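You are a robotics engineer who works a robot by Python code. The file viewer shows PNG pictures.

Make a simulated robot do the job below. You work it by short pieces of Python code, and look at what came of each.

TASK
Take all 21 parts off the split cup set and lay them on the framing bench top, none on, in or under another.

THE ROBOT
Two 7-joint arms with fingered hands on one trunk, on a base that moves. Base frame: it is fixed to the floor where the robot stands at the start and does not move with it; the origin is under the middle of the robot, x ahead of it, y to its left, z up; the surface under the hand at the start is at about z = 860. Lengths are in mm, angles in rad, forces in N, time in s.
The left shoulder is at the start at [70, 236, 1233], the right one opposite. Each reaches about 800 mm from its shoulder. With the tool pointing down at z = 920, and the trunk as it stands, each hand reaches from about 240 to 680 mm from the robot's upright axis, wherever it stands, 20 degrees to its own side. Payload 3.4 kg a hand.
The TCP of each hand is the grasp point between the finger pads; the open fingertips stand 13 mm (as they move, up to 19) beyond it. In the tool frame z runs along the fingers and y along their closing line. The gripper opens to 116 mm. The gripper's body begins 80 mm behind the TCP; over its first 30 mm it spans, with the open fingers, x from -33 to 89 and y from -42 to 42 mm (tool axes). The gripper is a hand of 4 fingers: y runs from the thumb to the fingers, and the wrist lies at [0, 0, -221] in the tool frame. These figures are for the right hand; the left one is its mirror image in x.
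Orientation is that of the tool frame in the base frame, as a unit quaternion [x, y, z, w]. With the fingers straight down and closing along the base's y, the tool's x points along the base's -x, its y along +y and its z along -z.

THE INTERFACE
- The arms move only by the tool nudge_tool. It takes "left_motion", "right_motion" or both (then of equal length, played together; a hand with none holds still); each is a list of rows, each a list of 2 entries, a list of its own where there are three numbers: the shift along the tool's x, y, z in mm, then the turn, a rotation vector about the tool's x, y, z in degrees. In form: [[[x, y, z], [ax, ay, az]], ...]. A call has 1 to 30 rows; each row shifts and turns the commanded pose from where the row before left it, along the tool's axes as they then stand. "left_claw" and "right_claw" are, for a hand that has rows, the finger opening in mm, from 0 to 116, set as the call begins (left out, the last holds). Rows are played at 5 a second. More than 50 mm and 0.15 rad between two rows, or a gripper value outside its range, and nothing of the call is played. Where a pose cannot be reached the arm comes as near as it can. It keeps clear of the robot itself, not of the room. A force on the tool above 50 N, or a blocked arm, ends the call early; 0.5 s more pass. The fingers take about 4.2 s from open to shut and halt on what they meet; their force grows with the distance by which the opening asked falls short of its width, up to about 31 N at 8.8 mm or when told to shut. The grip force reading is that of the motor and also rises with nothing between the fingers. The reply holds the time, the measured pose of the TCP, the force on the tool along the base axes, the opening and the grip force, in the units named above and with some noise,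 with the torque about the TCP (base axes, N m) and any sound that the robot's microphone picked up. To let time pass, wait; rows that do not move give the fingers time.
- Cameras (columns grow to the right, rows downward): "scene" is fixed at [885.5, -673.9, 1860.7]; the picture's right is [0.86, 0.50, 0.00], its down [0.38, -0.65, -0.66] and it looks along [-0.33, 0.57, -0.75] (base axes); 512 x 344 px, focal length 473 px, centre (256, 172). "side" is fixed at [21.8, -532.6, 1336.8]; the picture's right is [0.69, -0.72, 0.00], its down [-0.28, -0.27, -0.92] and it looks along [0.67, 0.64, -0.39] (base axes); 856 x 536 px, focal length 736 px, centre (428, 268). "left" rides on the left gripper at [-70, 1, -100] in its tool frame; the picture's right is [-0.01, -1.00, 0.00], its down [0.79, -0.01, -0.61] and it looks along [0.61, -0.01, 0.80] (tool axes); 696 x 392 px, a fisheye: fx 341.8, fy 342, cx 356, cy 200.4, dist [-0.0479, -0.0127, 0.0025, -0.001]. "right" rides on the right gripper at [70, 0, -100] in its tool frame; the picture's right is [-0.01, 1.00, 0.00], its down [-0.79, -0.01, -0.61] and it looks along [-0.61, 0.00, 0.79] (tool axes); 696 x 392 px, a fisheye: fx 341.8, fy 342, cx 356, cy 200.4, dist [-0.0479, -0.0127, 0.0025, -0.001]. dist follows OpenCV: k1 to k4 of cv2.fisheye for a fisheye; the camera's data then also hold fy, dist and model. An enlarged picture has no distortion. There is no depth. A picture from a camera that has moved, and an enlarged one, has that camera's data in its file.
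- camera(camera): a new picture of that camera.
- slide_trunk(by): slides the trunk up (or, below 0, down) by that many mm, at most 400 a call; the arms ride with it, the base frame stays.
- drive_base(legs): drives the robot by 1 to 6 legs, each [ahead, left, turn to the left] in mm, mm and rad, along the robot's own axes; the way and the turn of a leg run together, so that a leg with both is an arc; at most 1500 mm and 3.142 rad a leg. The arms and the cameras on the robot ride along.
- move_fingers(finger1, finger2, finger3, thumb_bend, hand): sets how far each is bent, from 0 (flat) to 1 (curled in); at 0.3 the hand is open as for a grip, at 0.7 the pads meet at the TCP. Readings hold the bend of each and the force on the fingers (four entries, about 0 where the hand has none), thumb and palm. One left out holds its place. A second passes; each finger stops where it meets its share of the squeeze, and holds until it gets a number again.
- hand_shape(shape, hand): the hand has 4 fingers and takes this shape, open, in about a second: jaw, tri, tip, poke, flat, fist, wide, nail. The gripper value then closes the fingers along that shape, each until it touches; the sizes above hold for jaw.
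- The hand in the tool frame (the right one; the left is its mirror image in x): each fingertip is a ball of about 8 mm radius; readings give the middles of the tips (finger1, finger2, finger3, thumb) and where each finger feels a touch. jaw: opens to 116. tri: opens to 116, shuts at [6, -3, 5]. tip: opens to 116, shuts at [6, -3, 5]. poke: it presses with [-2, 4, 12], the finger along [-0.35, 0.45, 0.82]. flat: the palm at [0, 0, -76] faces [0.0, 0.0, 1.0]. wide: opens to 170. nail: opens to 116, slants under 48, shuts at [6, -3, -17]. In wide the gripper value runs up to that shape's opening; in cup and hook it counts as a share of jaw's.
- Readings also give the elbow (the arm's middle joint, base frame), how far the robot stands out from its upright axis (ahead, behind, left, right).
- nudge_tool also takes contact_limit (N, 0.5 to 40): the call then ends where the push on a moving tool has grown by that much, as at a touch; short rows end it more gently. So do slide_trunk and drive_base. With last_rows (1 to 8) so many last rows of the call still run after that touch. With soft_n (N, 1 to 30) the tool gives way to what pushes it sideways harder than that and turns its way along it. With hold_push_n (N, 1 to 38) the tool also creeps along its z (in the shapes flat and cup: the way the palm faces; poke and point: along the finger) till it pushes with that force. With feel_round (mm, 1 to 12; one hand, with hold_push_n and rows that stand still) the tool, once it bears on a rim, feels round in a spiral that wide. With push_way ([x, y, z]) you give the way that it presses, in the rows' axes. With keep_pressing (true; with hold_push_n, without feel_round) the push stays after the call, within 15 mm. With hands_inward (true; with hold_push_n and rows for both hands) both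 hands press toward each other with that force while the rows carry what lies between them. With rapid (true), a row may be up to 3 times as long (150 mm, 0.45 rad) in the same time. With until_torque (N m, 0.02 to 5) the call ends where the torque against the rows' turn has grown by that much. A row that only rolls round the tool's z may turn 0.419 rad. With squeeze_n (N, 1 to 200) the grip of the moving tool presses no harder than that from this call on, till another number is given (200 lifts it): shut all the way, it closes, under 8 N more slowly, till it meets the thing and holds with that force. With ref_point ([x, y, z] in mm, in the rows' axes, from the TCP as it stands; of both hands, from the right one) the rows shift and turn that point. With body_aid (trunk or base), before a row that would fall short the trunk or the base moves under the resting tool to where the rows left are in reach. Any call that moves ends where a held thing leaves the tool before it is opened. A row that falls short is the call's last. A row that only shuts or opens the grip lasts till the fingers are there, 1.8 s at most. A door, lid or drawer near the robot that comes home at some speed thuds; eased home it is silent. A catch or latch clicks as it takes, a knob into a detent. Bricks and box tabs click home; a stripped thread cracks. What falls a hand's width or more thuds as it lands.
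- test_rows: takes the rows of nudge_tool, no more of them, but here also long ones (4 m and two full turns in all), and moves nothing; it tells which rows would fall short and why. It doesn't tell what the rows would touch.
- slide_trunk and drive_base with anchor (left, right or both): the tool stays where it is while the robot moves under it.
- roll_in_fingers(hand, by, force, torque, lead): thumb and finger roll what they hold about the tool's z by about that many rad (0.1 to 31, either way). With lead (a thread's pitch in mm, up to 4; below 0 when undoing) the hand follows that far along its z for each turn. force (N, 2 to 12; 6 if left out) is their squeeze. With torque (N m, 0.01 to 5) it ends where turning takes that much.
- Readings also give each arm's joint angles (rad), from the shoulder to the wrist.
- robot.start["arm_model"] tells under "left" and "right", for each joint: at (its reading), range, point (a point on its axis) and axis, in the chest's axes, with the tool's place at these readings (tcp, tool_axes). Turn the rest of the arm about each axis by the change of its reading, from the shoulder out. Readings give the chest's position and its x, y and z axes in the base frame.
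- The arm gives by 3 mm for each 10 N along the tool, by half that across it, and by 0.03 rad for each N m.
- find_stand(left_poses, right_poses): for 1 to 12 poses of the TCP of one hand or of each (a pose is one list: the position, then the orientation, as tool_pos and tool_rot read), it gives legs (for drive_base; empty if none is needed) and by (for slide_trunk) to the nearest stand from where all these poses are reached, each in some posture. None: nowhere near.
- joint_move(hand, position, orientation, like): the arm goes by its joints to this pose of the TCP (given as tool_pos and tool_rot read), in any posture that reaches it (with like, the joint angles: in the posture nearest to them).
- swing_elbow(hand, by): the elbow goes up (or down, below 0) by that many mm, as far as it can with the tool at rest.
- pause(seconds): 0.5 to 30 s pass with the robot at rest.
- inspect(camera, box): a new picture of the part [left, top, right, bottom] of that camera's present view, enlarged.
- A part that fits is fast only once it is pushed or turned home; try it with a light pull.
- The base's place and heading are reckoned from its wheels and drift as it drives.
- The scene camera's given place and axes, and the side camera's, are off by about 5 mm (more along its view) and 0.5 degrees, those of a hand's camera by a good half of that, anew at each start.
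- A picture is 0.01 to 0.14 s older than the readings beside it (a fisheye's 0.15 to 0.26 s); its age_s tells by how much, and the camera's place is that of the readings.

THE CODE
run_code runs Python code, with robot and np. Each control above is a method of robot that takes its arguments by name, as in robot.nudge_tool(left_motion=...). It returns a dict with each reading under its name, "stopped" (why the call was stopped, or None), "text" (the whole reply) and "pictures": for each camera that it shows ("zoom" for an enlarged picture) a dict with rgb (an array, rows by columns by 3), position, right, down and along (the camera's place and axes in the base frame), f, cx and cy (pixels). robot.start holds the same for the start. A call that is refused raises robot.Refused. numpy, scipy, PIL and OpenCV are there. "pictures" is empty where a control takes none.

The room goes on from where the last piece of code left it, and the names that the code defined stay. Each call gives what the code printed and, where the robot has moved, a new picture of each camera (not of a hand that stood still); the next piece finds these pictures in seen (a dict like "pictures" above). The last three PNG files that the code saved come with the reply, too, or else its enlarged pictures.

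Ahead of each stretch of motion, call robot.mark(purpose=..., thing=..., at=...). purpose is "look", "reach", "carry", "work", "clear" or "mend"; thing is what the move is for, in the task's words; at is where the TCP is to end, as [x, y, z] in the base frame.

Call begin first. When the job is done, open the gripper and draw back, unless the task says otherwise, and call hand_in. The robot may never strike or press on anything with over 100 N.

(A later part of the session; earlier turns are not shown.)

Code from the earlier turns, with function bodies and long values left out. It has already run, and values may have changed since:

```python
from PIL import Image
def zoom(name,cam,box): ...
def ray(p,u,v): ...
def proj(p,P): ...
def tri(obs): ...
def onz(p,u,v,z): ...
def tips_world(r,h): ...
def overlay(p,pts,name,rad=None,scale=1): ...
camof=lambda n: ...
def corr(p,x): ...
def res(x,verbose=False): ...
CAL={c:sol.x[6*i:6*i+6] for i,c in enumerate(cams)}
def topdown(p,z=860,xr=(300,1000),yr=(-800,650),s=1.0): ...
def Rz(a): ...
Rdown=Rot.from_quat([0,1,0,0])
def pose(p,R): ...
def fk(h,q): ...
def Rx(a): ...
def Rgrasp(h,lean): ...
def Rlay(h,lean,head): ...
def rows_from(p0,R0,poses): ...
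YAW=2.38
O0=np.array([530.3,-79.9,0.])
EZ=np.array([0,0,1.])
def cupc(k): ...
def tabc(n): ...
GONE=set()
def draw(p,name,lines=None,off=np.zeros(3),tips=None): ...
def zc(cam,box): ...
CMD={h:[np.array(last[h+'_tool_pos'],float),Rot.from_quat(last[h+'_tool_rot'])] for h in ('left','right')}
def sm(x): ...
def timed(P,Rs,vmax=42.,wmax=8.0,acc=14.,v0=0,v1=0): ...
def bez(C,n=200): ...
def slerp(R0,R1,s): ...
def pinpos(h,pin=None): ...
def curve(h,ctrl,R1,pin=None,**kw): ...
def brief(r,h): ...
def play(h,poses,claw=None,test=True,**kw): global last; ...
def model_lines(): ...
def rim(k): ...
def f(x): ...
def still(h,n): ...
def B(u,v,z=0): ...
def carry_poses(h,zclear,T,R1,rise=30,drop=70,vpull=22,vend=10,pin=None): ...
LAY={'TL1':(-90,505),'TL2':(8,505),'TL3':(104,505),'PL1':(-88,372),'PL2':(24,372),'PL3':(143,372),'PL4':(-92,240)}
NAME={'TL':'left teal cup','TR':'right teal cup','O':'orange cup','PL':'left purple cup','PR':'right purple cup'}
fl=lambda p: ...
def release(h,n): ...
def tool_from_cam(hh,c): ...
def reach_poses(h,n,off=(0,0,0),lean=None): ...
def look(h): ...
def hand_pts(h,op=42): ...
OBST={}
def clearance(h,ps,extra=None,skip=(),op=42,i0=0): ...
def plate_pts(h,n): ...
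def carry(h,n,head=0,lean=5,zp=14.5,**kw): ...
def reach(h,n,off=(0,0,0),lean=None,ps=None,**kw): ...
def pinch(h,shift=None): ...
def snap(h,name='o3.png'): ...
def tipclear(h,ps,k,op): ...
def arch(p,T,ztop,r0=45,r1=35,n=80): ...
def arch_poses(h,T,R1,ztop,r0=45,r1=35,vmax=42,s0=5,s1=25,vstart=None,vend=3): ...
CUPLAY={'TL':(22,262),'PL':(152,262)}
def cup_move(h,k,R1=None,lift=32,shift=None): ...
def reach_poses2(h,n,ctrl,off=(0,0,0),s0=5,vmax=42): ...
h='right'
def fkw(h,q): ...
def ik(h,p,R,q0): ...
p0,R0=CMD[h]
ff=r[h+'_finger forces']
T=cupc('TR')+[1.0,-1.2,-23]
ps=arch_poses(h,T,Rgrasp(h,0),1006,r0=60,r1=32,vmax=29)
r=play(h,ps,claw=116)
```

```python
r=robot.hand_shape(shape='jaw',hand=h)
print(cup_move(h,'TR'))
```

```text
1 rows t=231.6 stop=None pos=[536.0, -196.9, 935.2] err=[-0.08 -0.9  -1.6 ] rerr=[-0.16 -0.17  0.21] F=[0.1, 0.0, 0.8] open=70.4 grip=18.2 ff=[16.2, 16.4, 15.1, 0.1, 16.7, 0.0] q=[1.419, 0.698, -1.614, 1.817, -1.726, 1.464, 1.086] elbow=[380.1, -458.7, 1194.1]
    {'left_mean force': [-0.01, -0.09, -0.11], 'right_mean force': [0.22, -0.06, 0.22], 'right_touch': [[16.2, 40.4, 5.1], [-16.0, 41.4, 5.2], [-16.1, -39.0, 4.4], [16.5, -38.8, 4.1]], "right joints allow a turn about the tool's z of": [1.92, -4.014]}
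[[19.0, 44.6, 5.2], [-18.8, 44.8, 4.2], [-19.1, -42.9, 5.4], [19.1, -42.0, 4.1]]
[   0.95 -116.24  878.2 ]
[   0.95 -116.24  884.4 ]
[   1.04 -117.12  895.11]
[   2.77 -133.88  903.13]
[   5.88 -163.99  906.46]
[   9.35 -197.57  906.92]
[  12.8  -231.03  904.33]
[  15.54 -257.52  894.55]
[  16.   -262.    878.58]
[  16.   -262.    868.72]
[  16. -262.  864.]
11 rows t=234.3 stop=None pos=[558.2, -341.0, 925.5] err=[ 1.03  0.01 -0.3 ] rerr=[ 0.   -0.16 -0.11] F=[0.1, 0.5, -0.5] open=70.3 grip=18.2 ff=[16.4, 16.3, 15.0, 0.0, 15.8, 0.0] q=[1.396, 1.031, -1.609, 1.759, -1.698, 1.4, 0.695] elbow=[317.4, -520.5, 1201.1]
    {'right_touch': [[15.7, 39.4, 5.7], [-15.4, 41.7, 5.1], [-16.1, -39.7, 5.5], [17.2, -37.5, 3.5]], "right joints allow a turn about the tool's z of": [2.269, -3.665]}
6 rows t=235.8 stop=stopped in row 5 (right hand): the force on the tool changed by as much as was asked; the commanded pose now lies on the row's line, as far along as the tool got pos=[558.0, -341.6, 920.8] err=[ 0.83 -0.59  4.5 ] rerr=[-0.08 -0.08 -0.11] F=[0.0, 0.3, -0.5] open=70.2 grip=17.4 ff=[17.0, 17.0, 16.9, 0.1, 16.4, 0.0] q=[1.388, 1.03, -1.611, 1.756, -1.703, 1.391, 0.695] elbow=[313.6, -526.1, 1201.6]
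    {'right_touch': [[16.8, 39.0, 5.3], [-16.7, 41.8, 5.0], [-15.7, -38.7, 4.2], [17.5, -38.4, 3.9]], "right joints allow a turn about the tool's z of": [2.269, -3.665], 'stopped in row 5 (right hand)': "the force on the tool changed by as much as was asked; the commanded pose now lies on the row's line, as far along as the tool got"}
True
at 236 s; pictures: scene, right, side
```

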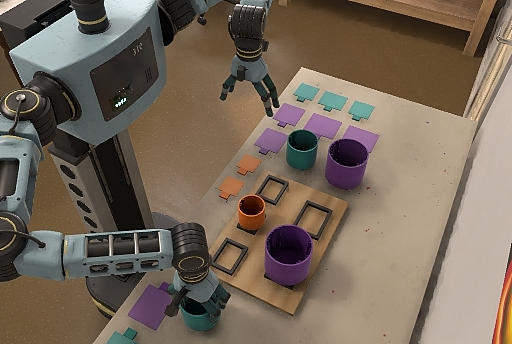

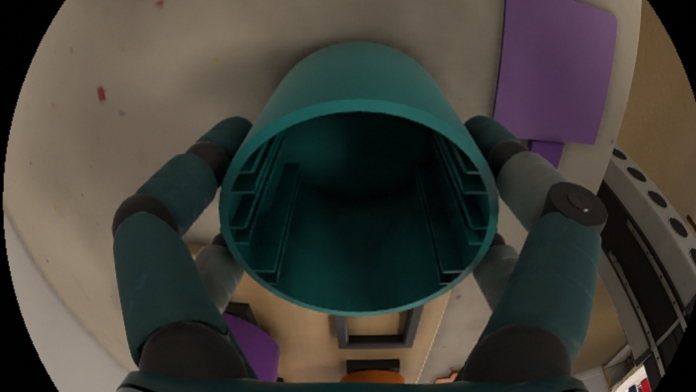

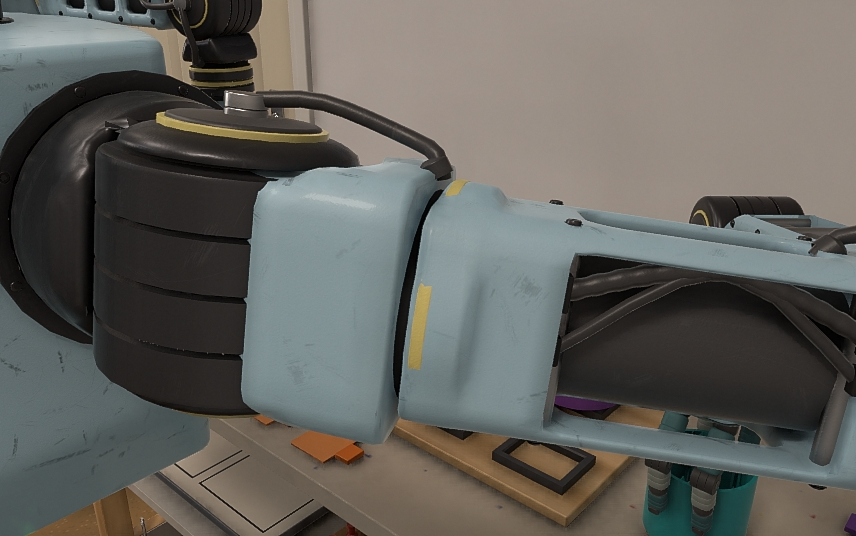

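```python
CMD[h][0]=np.r_[B(*CUPLAY['TR'])[:2]+[0.4,-0.2],920.6]
robot.mark(purpose='clear',thing='right teal cup',at=fl(CMD[h][0]))
r=play(h,still(h,1),claw=116,test=False)
T=cupc('PR')+[0.8,-1.0,-11]
ps=arch_poses(h,T,Rgrasp(h,0),1022,r0=45,r1=28,vmax=36)
print(len(ps),clearance(h,ps,op=116))
robot.mark(purpose='reach',thing='right purple cup',at=fl(T))
r=play(h,ps)
```

```text
1 rows t=237.0 stop=None pos=[557.7, -341.2, 921.2] err=[0.13 0.01 0.6 ] rerr=[ 0.08 -0.08 -0.11] F=[-0.4, -0.4, -0.4] open=116.1 grip=0.1 ff=[0.1, 0.0, 0.1, 0.0, 0.0, 0.1] q=[1.388, 1.03, -1.611, 1.758, -1.703, 1.391, 0.696] elbow=[313.6, -526.1, 1201.6]
    {'left_mean force': [-0.26, -0.01, 0.1], 'right_mean force': [-0.06, -0.09, -0.3], "right joints allow a turn about the tool's z of": [2.269, -3.665]}
14 {'PR': (6.7, (53, 4)), 'TRb': (16.7, (0, 6))}
14 rows t=241.1 stop=None pos=[669.8, -149.8, 963.3] err=[1.3  0.45 0.1 ] rerr=[ 0.   -0.16 -0.11] F=[0.8, -0.4, 0.2] open=116.1 grip=0.0 ff=[0.1, 0.0, 0.0, 0.0, 0.0, 0.1] q=[1.468, 0.234, -1.543, 0.99, -1.66, 1.517, 0.71] elbow=[424.3, -339.1, 1203.4]
    {"right joints allow a turn about the tool's z of": [2.269, -3.665]}
at 241 s; pictures: scene, right, side
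```

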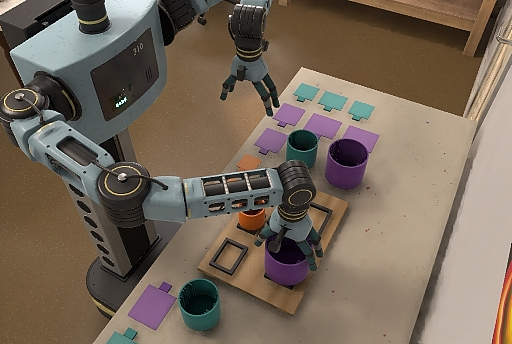

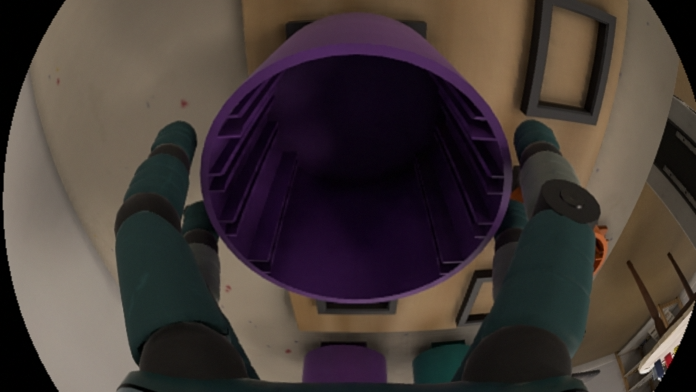

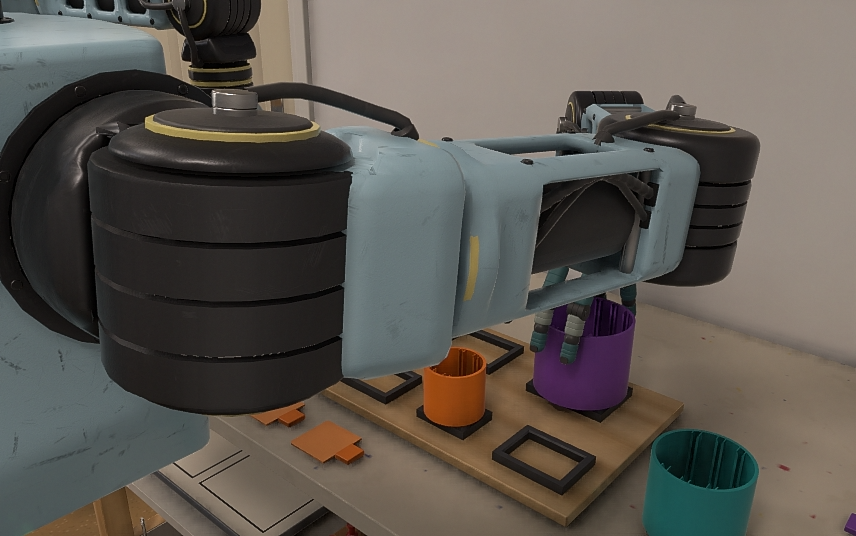

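```python
CUPLAY['PR']=(146,-262)
print(cup_move(h,'PR'))
```

```text
1 rows t=242.4 stop=None pos=[669.8, -149.9, 963.8] err=[1.3  0.35 0.6 ] rerr=[ 0.08 -0.08  0.05] F=[0.8, -0.3, 2.6] open=98.2 grip=18.7 ff=[17.2, 18.0, 16.8, 0.0, 18.2, 0.0] q=[1.468, 0.237, -1.541, 0.991, -1.66, 1.515, 0.71] elbow=[424.3, -339.1, 1203.4]
    {'left_mean force': [0.06, -0.07, 0.17], 'right_mean force': [0.18, -0.32, 0.45], 'right_touch': [[15.8, 50.0, -10.3], [-17.3, 49.6, -10.4], [-16.4, -50.0, -10.1], [17.4, -49.4, 0.7]], "right joints allow a turn about the tool's z of": [2.269, -3.665]}
[[18.4, 56.2, 5.6], [-19.6, 56.7, 5.7], [-19.3, -55.3, 6.6], [18.8, -53.5, 4.8]]
[135.16 -76.03 878.25]
[135.16 -76.03 884.58]
[135.24 -77.4  895.41]
[136.29 -95.42 902.57]
[ 138.09 -126.4   905.95]
[ 140.08 -160.46  906.97]
[ 142.07 -194.53  906.52]
[ 144.04 -228.46  903.49]
[ 145.66 -256.25  894.58]
[ 146.   -262.    878.86]
[ 146.  -262.   868.8]
[ 146. -262.  864.]
12 rows t=246.3 stop=None pos=[688.0, -336.8, 952.7] err=[ 0.95 -1.19  0.5 ] rerr=[ 0.   -0.16 -0.11] F=[-0.7, -0.7, -1.9] open=97.8 grip=17.9 ff=[17.3, 18.5, 17.9, 0.0, 19.3, 0.0] q=[1.442, 0.585, -1.522, 0.99, -1.649, 1.487, 0.36] elbow=[395.2, -429.2, 1202.5]
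    {'right_touch': [[15.7, 49.8, -10.7], [-17.4, 51.4, -9.9], [-16.6, -50.9, -4.6], [16.9, -49.7, 0.1]], "right joints allow a turn about the tool's z of": [2.618, -3.316]}
6 rows t=247.7 stop=stopped in row 4 (right hand): the force on the tool changed by as much as was asked; the commanded pose now lies on the row's line, as far along as the tool got pos=[687.9, -335.5, 949.6] err=[0.85 0.11 6.9 ] rerr=[ 0.09 -0.24 -0.11] F=[0.2, -0.6, 0.0] open=97.8 grip=18.4 ff=[17.2, 19.2, 18.9, 0.0, 20.8, 0.1] q=[1.436, 0.588, -1.522, 0.998, -1.651, 1.482, 0.365] elbow=[394.1, -428.5, 1202.8]
    {'right_touch': [[15.9, 49.9, -10.9], [-18.0, 51.0, -10.2], [-16.9, -50.4, -5.1], [15.9, -50.0, 0.0]], "right joints allow a turn about the tool's z of": [2.618, -3.316], 'stopped in row 4 (right hand)': "the force on the tool changed by as much as was asked; the commanded pose now lies on the row's line, as far along as the tool got"}
True
at 248 s; pictures: scene, right, side
```

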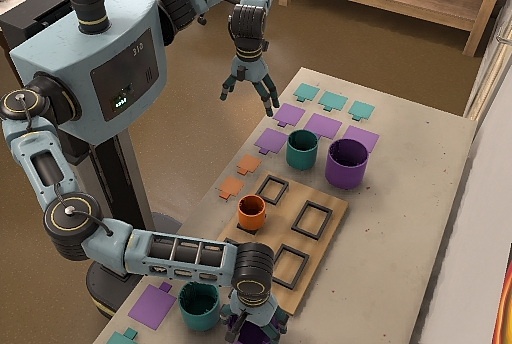

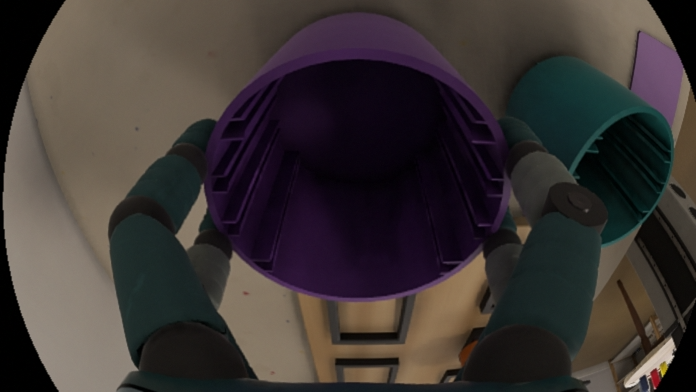

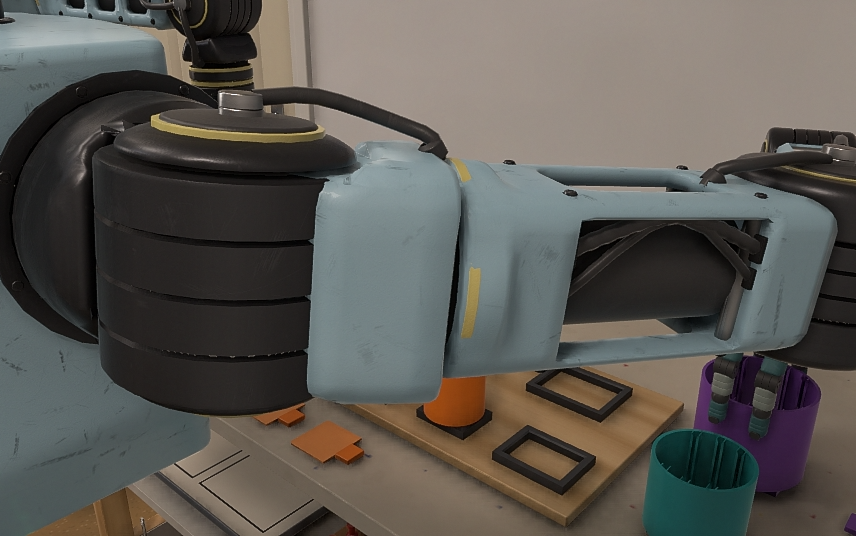

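```python
CMD[h][0]=np.r_[B(*CUPLAY['PR'])[:2]+[0.7,-0.2],949.0]
p0,R0=CMD[h]
robot.mark(purpose='clear',thing='right purple cup',at=fl(p0+42*EZ))
r=play(h,still(h,1),claw=116,test=False)
r=play(h,[(p0+EZ*z,R0) for z in (6,20,35,42)])
T=cupc('O')+[0.3,-0.3,-20];p0=CMD[h][0]
C=bez([p0,p0+(T-p0)*[.4,.4,0]+12*EZ,T+EZ*85,T+EZ*75,T],240);L=np.r_[0,np.cumsum(np.linalg.norm(np.diff(C,axis=0),axis=1))]
ps=timed(C,slerp(R0,R0,np.zeros(len(C))),vmax=np.clip(3+0.6*(L[-1]-L),0,38))
c=clearance(h,ps,op=88);print(len(ps),c,clearance(h,ps[:7],op=116))
assert min(v[0] for v in c.values())>6
robot.mark(purpose='reach',thing='orange cup',at=fl(T))
r=play(h,ps,claw=88)
```

```text
1 rows t=249.1 stop=None pos=[686.6, -336.3, 949.6] err=[-1.15 -0.49  0.6 ] rerr=[ 0.   -0.16 -0.11] F=[0.5, -0.2, -0.6] open=116.2 grip=0.0 ff=[0.0, 0.0, 0.1, 0.0, 0.0, 0.0] q=[1.435, 0.59, -1.524, 0.998, -1.651, 1.482, 0.365] elbow=[394.1, -428.5, 1202.8]
    {'left_mean force': [-0.1, 0.2, -0.11], 'right_mean force': [0.01, -0.01, 0.09], "right joints allow a turn about the tool's z of": [2.618, -3.316]}
4 rows t=250.4 stop=None pos=[686.9, -335.0, 993.6] err=[-0.85  0.81  2.6 ] rerr=[ 0.   -0.16 -0.11] F=[-0.7, -0.3, 0.1] open=115.6 grip=0.0 ff=[0.1, 0.1, 0.0, 0.0, 0.0, 0.0] q=[1.504, 0.604, -1.503, 1.03, -1.635, 1.566, 0.38] elbow=[393.3, -433.2, 1221.0]
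    {"right joints allow a turn about the tool's z of": [2.618, -3.316]}
14 {'O': (13.4, (47, 4)), 'PRb': (20.0, (0, 8))} {'PRb': (21.4, (2, 8))}
14 rows t=254.2 stop=None pos=[531.2, -80.0, 925.3] err=[0.6 0.2 0.6] rerr=[ 0.   -0.16 -0.11] F=[0.0, -0.7, -0.7] open=87.0 grip=0.0 ff=[0.0, 0.0, 0.0, 0.0, 0.1, 0.1] q=[1.37, 0.33, -1.593, 1.613, -1.768, 1.491, 1.248] elbow=[414.2, -365.6, 1177.0]
    {"right joints allow a turn about the tool's z of": [1.745, -4.189]}
at 254 s; pictures: scene, right, side
```

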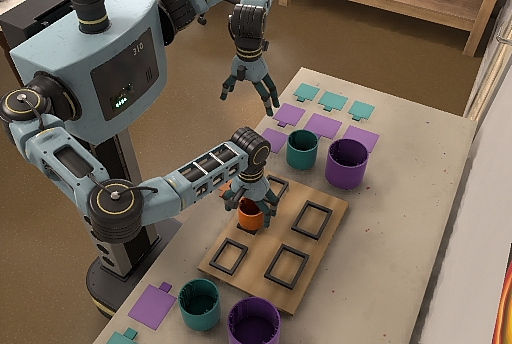

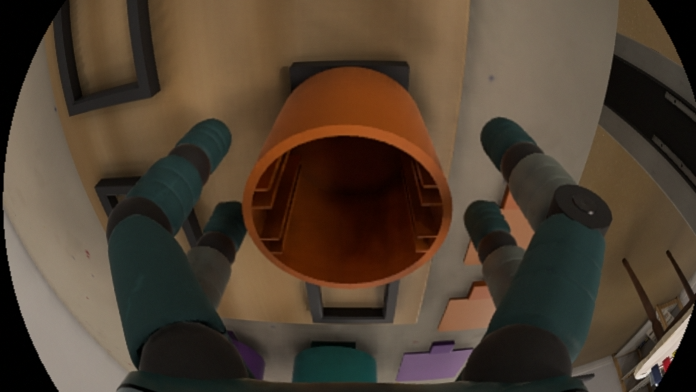

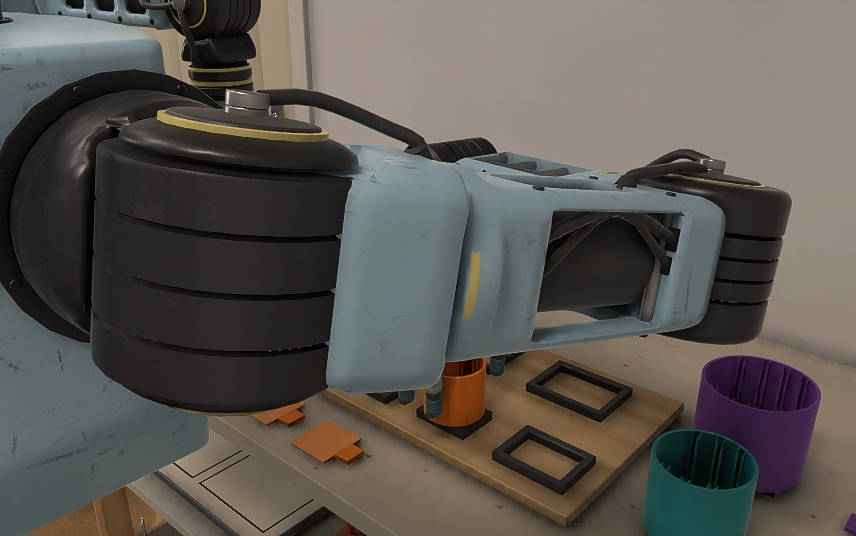

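```python
CUPLAY['O']=(-104,-110);k='O'
p0,R0=CMD[h]
r=play(h,[(p0+[2,0,0],R0)]*9,claw=0,squeeze_n=16,test=False);print(r[h+'_fingertips'])
assert min(np.array(r[h+'_finger forces'])[[0,1,2,4]])>4
p0,R0=CMD[h];T=B(*CUPLAY[k],p0[2]-15)
ps=arch_poses(h,T+4*EZ,R0,p0[2]+32,r0=15,r1=22,vmax=36,vstart=3,vend=5,s0=22,s1=10)
for p,R in ps:print(Rz(-YAW).apply(p-O0)-[0,0,p0[2]-875])
robot.mark(purpose='carry',thing=NAME[k],at=fl(T))
r=play(h,ps)
if not r['stopped']:
    r=play(h,[(T+EZ*dz,R0) for dz in (2,0.5,-1,-2.5,-4,-5.5)],contact_limit=3,test=False)
    CMD[h][1]=R0
```

```text
9 rows t=256.4 stop=None pos=[532.9, -80.0, 925.4] err=[0.3 0.2 0.7] rerr=[ 0.   -0.16 -0.11] F=[0.9, 0.0, 0.7] open=48.6 grip=16.1 ff=[14.1, 15.6, 14.2, 0.0, 16.7, 0.0] q=[1.37, 0.33, -1.593, 1.606, -1.768, 1.489, 1.243] elbow=[415.7, -364.3, 1179.3]
    {'left_mean force': [-0.01, 0.24, -0.05], 'right_mean force': [0.23, 0.16, 0.03], 'right_touch': [[16.4, 28.5, 4.5], [-16.1, 29.7, 3.7], [-16.1, -27.9, 3.6], [17.0, -25.7, 4.4]], "right joints allow a turn about the tool's z of": [1.745, -4.189]}
[[18.8, 32.2, 5.8], [-18.9, 35.2, 4.6], [-19.5, -32.1, 3.7], [19.0, -29.7, 3.7]]
[  2.29  -0.4  878.28]
[  2.29  -0.4  884.66]
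[  1.38  -1.33 895.66]
[-11.22 -14.32 903.31]
[-33.06 -36.85 906.49]
[-56.93 -61.46 906.92]
[-80.74 -86.01 904.48]
[-100.21 -106.09  895.18]
[-104.   -110.    878.99]
[-104.   -110.    868.83]
[-104. -110.  864.]
11 rows t=259.0 stop=None pos=[429.9, -196.3, 915.6] err=[-1.06 -2.18  1.9 ] rerr=[-0.08 -0.08 -0.11] F=[-0.2, -0.3, -0.6] open=48.5 grip=16.2 ff=[14.6, 15.9, 14.5, 0.0, 16.3, 0.0] q=[1.339, 0.84, -1.67, 2.225, -1.864, 1.45, 1.365] elbow=[349.4, -490.6, 1180.1]
    {'right_touch': [[16.8, 29.3, 4.8], [-16.7, 29.6, 4.5], [-16.0, -28.9, 4.8], [16.8, -26.2, 3.8]], "right joints allow a turn about the tool's z of": [1.745, -4.363]}
6 rows t=260.6 stop=stopped in row 5 (right hand): the force on the tool changed by as much as was asked; the commanded pose now lies on the row's line, as far along as the tool got pos=[431.0, -196.0, 911.4] err=[ 0.04 -1.88  7.2 ] rerr=[ 0.08 -0.08 -0.11] F=[0.3, -0.6, -0.8] open=48.5 grip=16.2 ff=[14.6, 15.9, 14.6, 0.0, 16.2, 0.0] q=[1.328, 0.841, -1.676, 2.217, -1.876, 1.443, 1.36] elbow=[350.8, -486.7, 1179.7]
    {'right_touch': [[15.8, 29.1, 4.6], [-16.0, 30.1, 4.0], [-16.0, -28.2, 3.8], [17.9, -25.9, 4.1]], "right joints allow a turn about the tool's z of": [1.745, -4.363], 'stopped in row 5 (right hand)': "the force on the tool changed by as much as was asked; the commanded pose now lies on the row's line, as far along as the tool got"}
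at 261 s; pictures: scene, right, side
```

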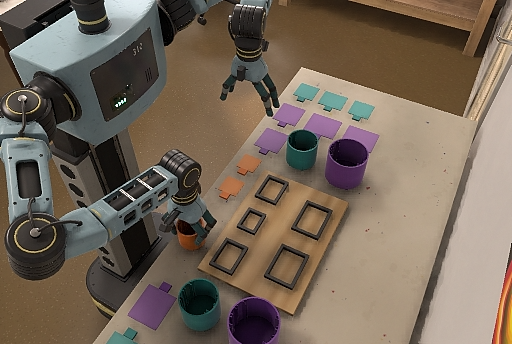

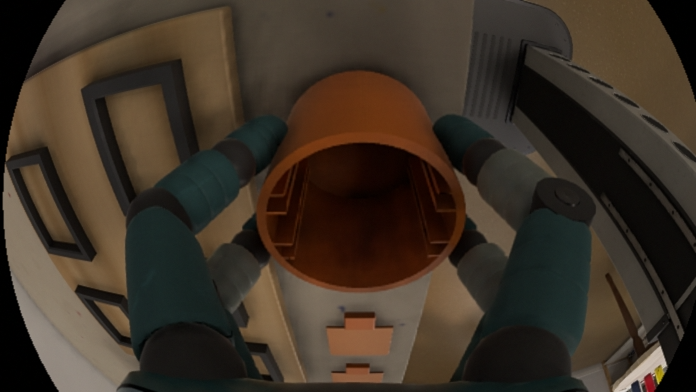

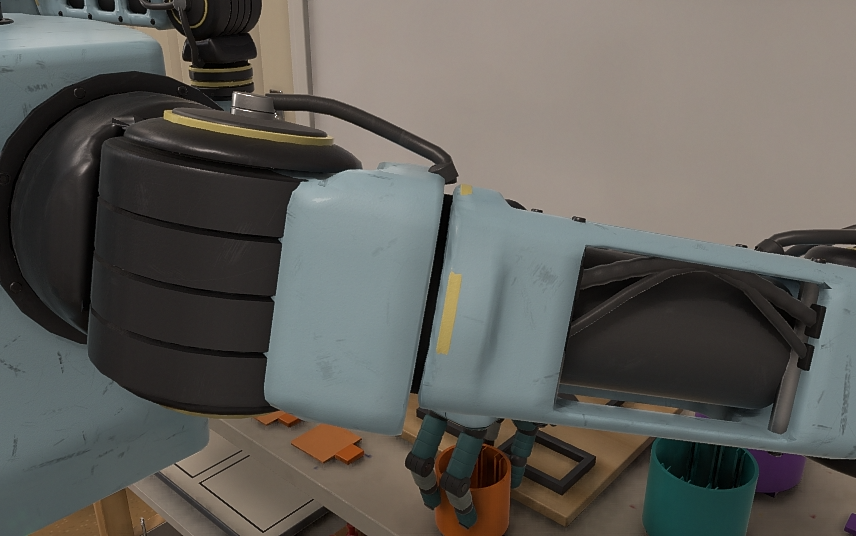

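```python
GONE.add('O');OBST['Ob']=(B(*CUPLAY['O'],930),33)
p0,R0=CMD[h];T=np.array([445,-380,1140.])
C=bez([p0,p0+EZ*130,p0+EZ*190+[5,-40,0],T],240);L=np.r_[0,np.cumsum(np.linalg.norm(np.diff(C,axis=0),axis=1))]
s=np.clip((L-45)/(L[-1]-45),0,1);s=.6*s+.4*sm(s)
ps=timed(C,slerp(R0,Rz(YAW)*Rdown,s))
print(len(ps),clearance(h,ps,op=100),robot.test_rows(right_motion=rows_from(*CMD[h],ps))['text'])
robot.mark(purpose='clear',thing='orange cup',at=fl(T))
r=play(h,still(h,1),claw=116,test=False)
r=play(h,ps)
pr=corr(robot.camera(camera='right')['pictures']['right'],CAL['right'])
Image.fromarray(topdown(pr,862,xr=(340,820),yr=(-820,-100),s=1.5)).save('t2.png')
pz=zc('scene',[90,50,480,344])
Image.fromarray(topdown(pz,862,xr=(320,820),yr=(-480,620),s=1.25)).save('t1.png')
```

```text
16 {'Ob': (19.3, (3, 0))} every row is in reach
right fingertips at the last pose, as now bent (base frame): [[424.0, -346.0, 1134.0], [462.0, -342.0, 1134.0], [465.0, -409.0, 1135.0], [426.0, -409.0, 1135.0]]
1 rows t=262.0 stop=None pos=[430.8, -195.9, 911.7] err=[-0.2  0.1  0.3] rerr=[ 0.   -0.16 -0.11] F=[-0.1, 0.2, -0.1] open=114.6 grip=0.0 ff=[0.1, 0.1, 0.0, 0.0, 0.0, 0.1] q=[1.328, 0.841, -1.676, 2.218, -1.876, 1.443, 1.36] elbow=[350.8, -486.7, 1179.7]
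    {'left_mean force': [0.1, 0.1, 0.06], 'right_mean force': [-0.04, -0.08, -0.12], "right joints allow a turn about the tool's z of": [1.745, -4.363]}
16 rows t=266.7 stop=None pos=[444.5, -378.4, 1138.4] err=[-0.5  1.6 -1.6] rerr=[ 0.11  0.12 -0.09] F=[0.2, 0.2, -0.2] open=115.0 grip=0.0 ff=[0.0, 0.0, 0.0, 0.1, 0.1, 0.1] q=[1.726, 1.388, -1.286, 2.152, -1.293, 1.915, 2.346] elbow=[227.8, -564.0, 1252.0]
    {"right joints allow a turn about the tool's z of": [0.524, -5.236]}
at 267 s; pictures: scene, right, side, t2.png, t1.png
```

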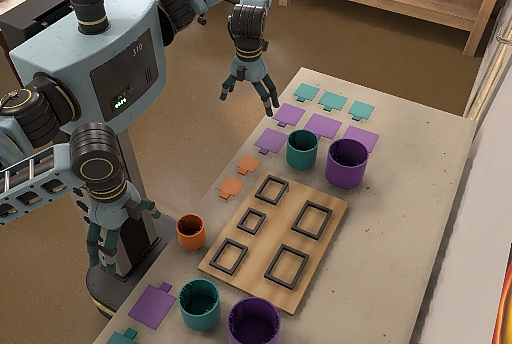

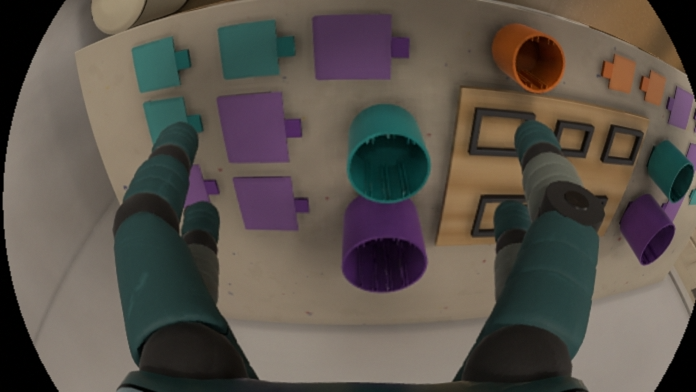

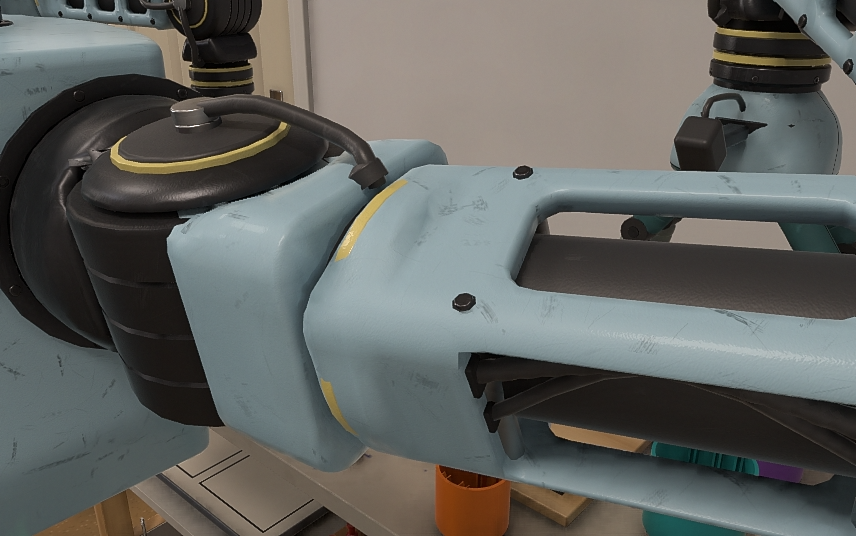

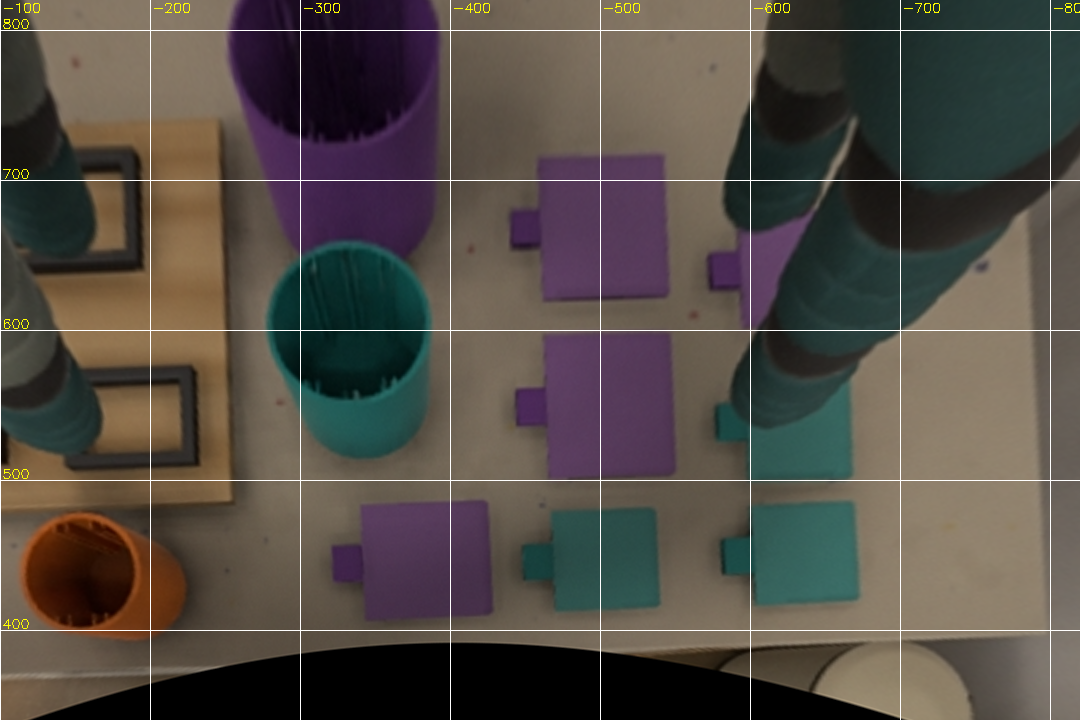

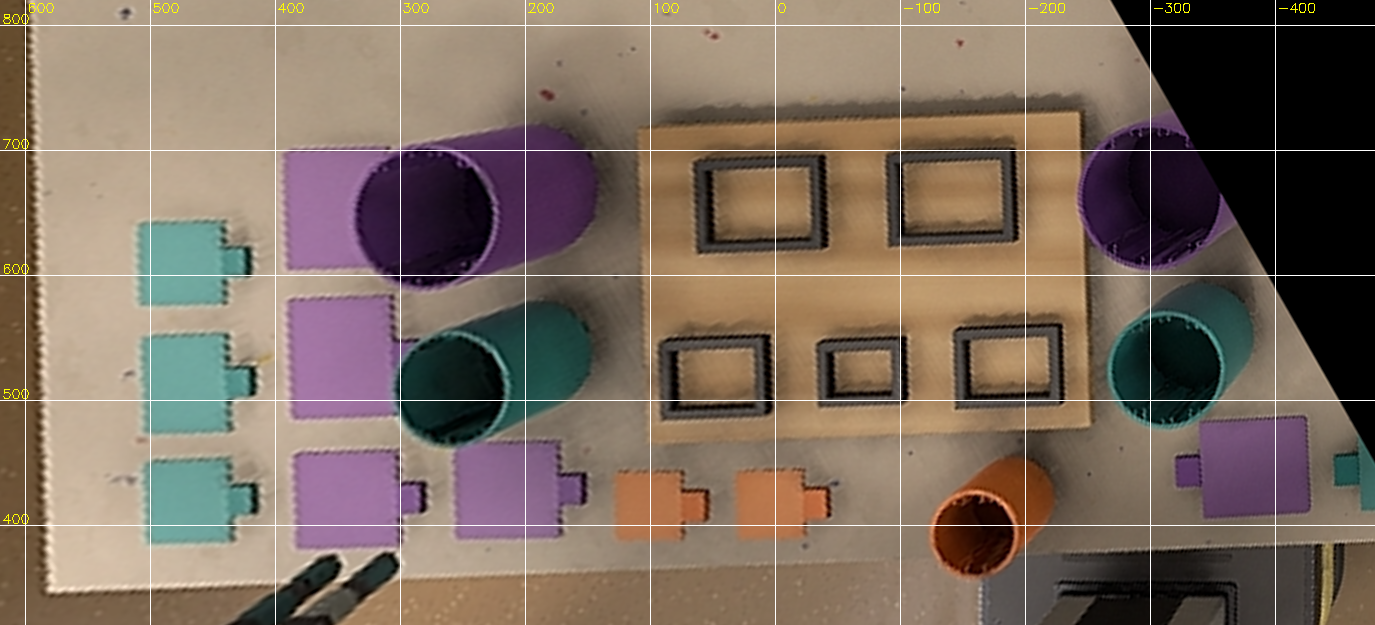

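Request:
hand_in()

```text
Handed in.
```

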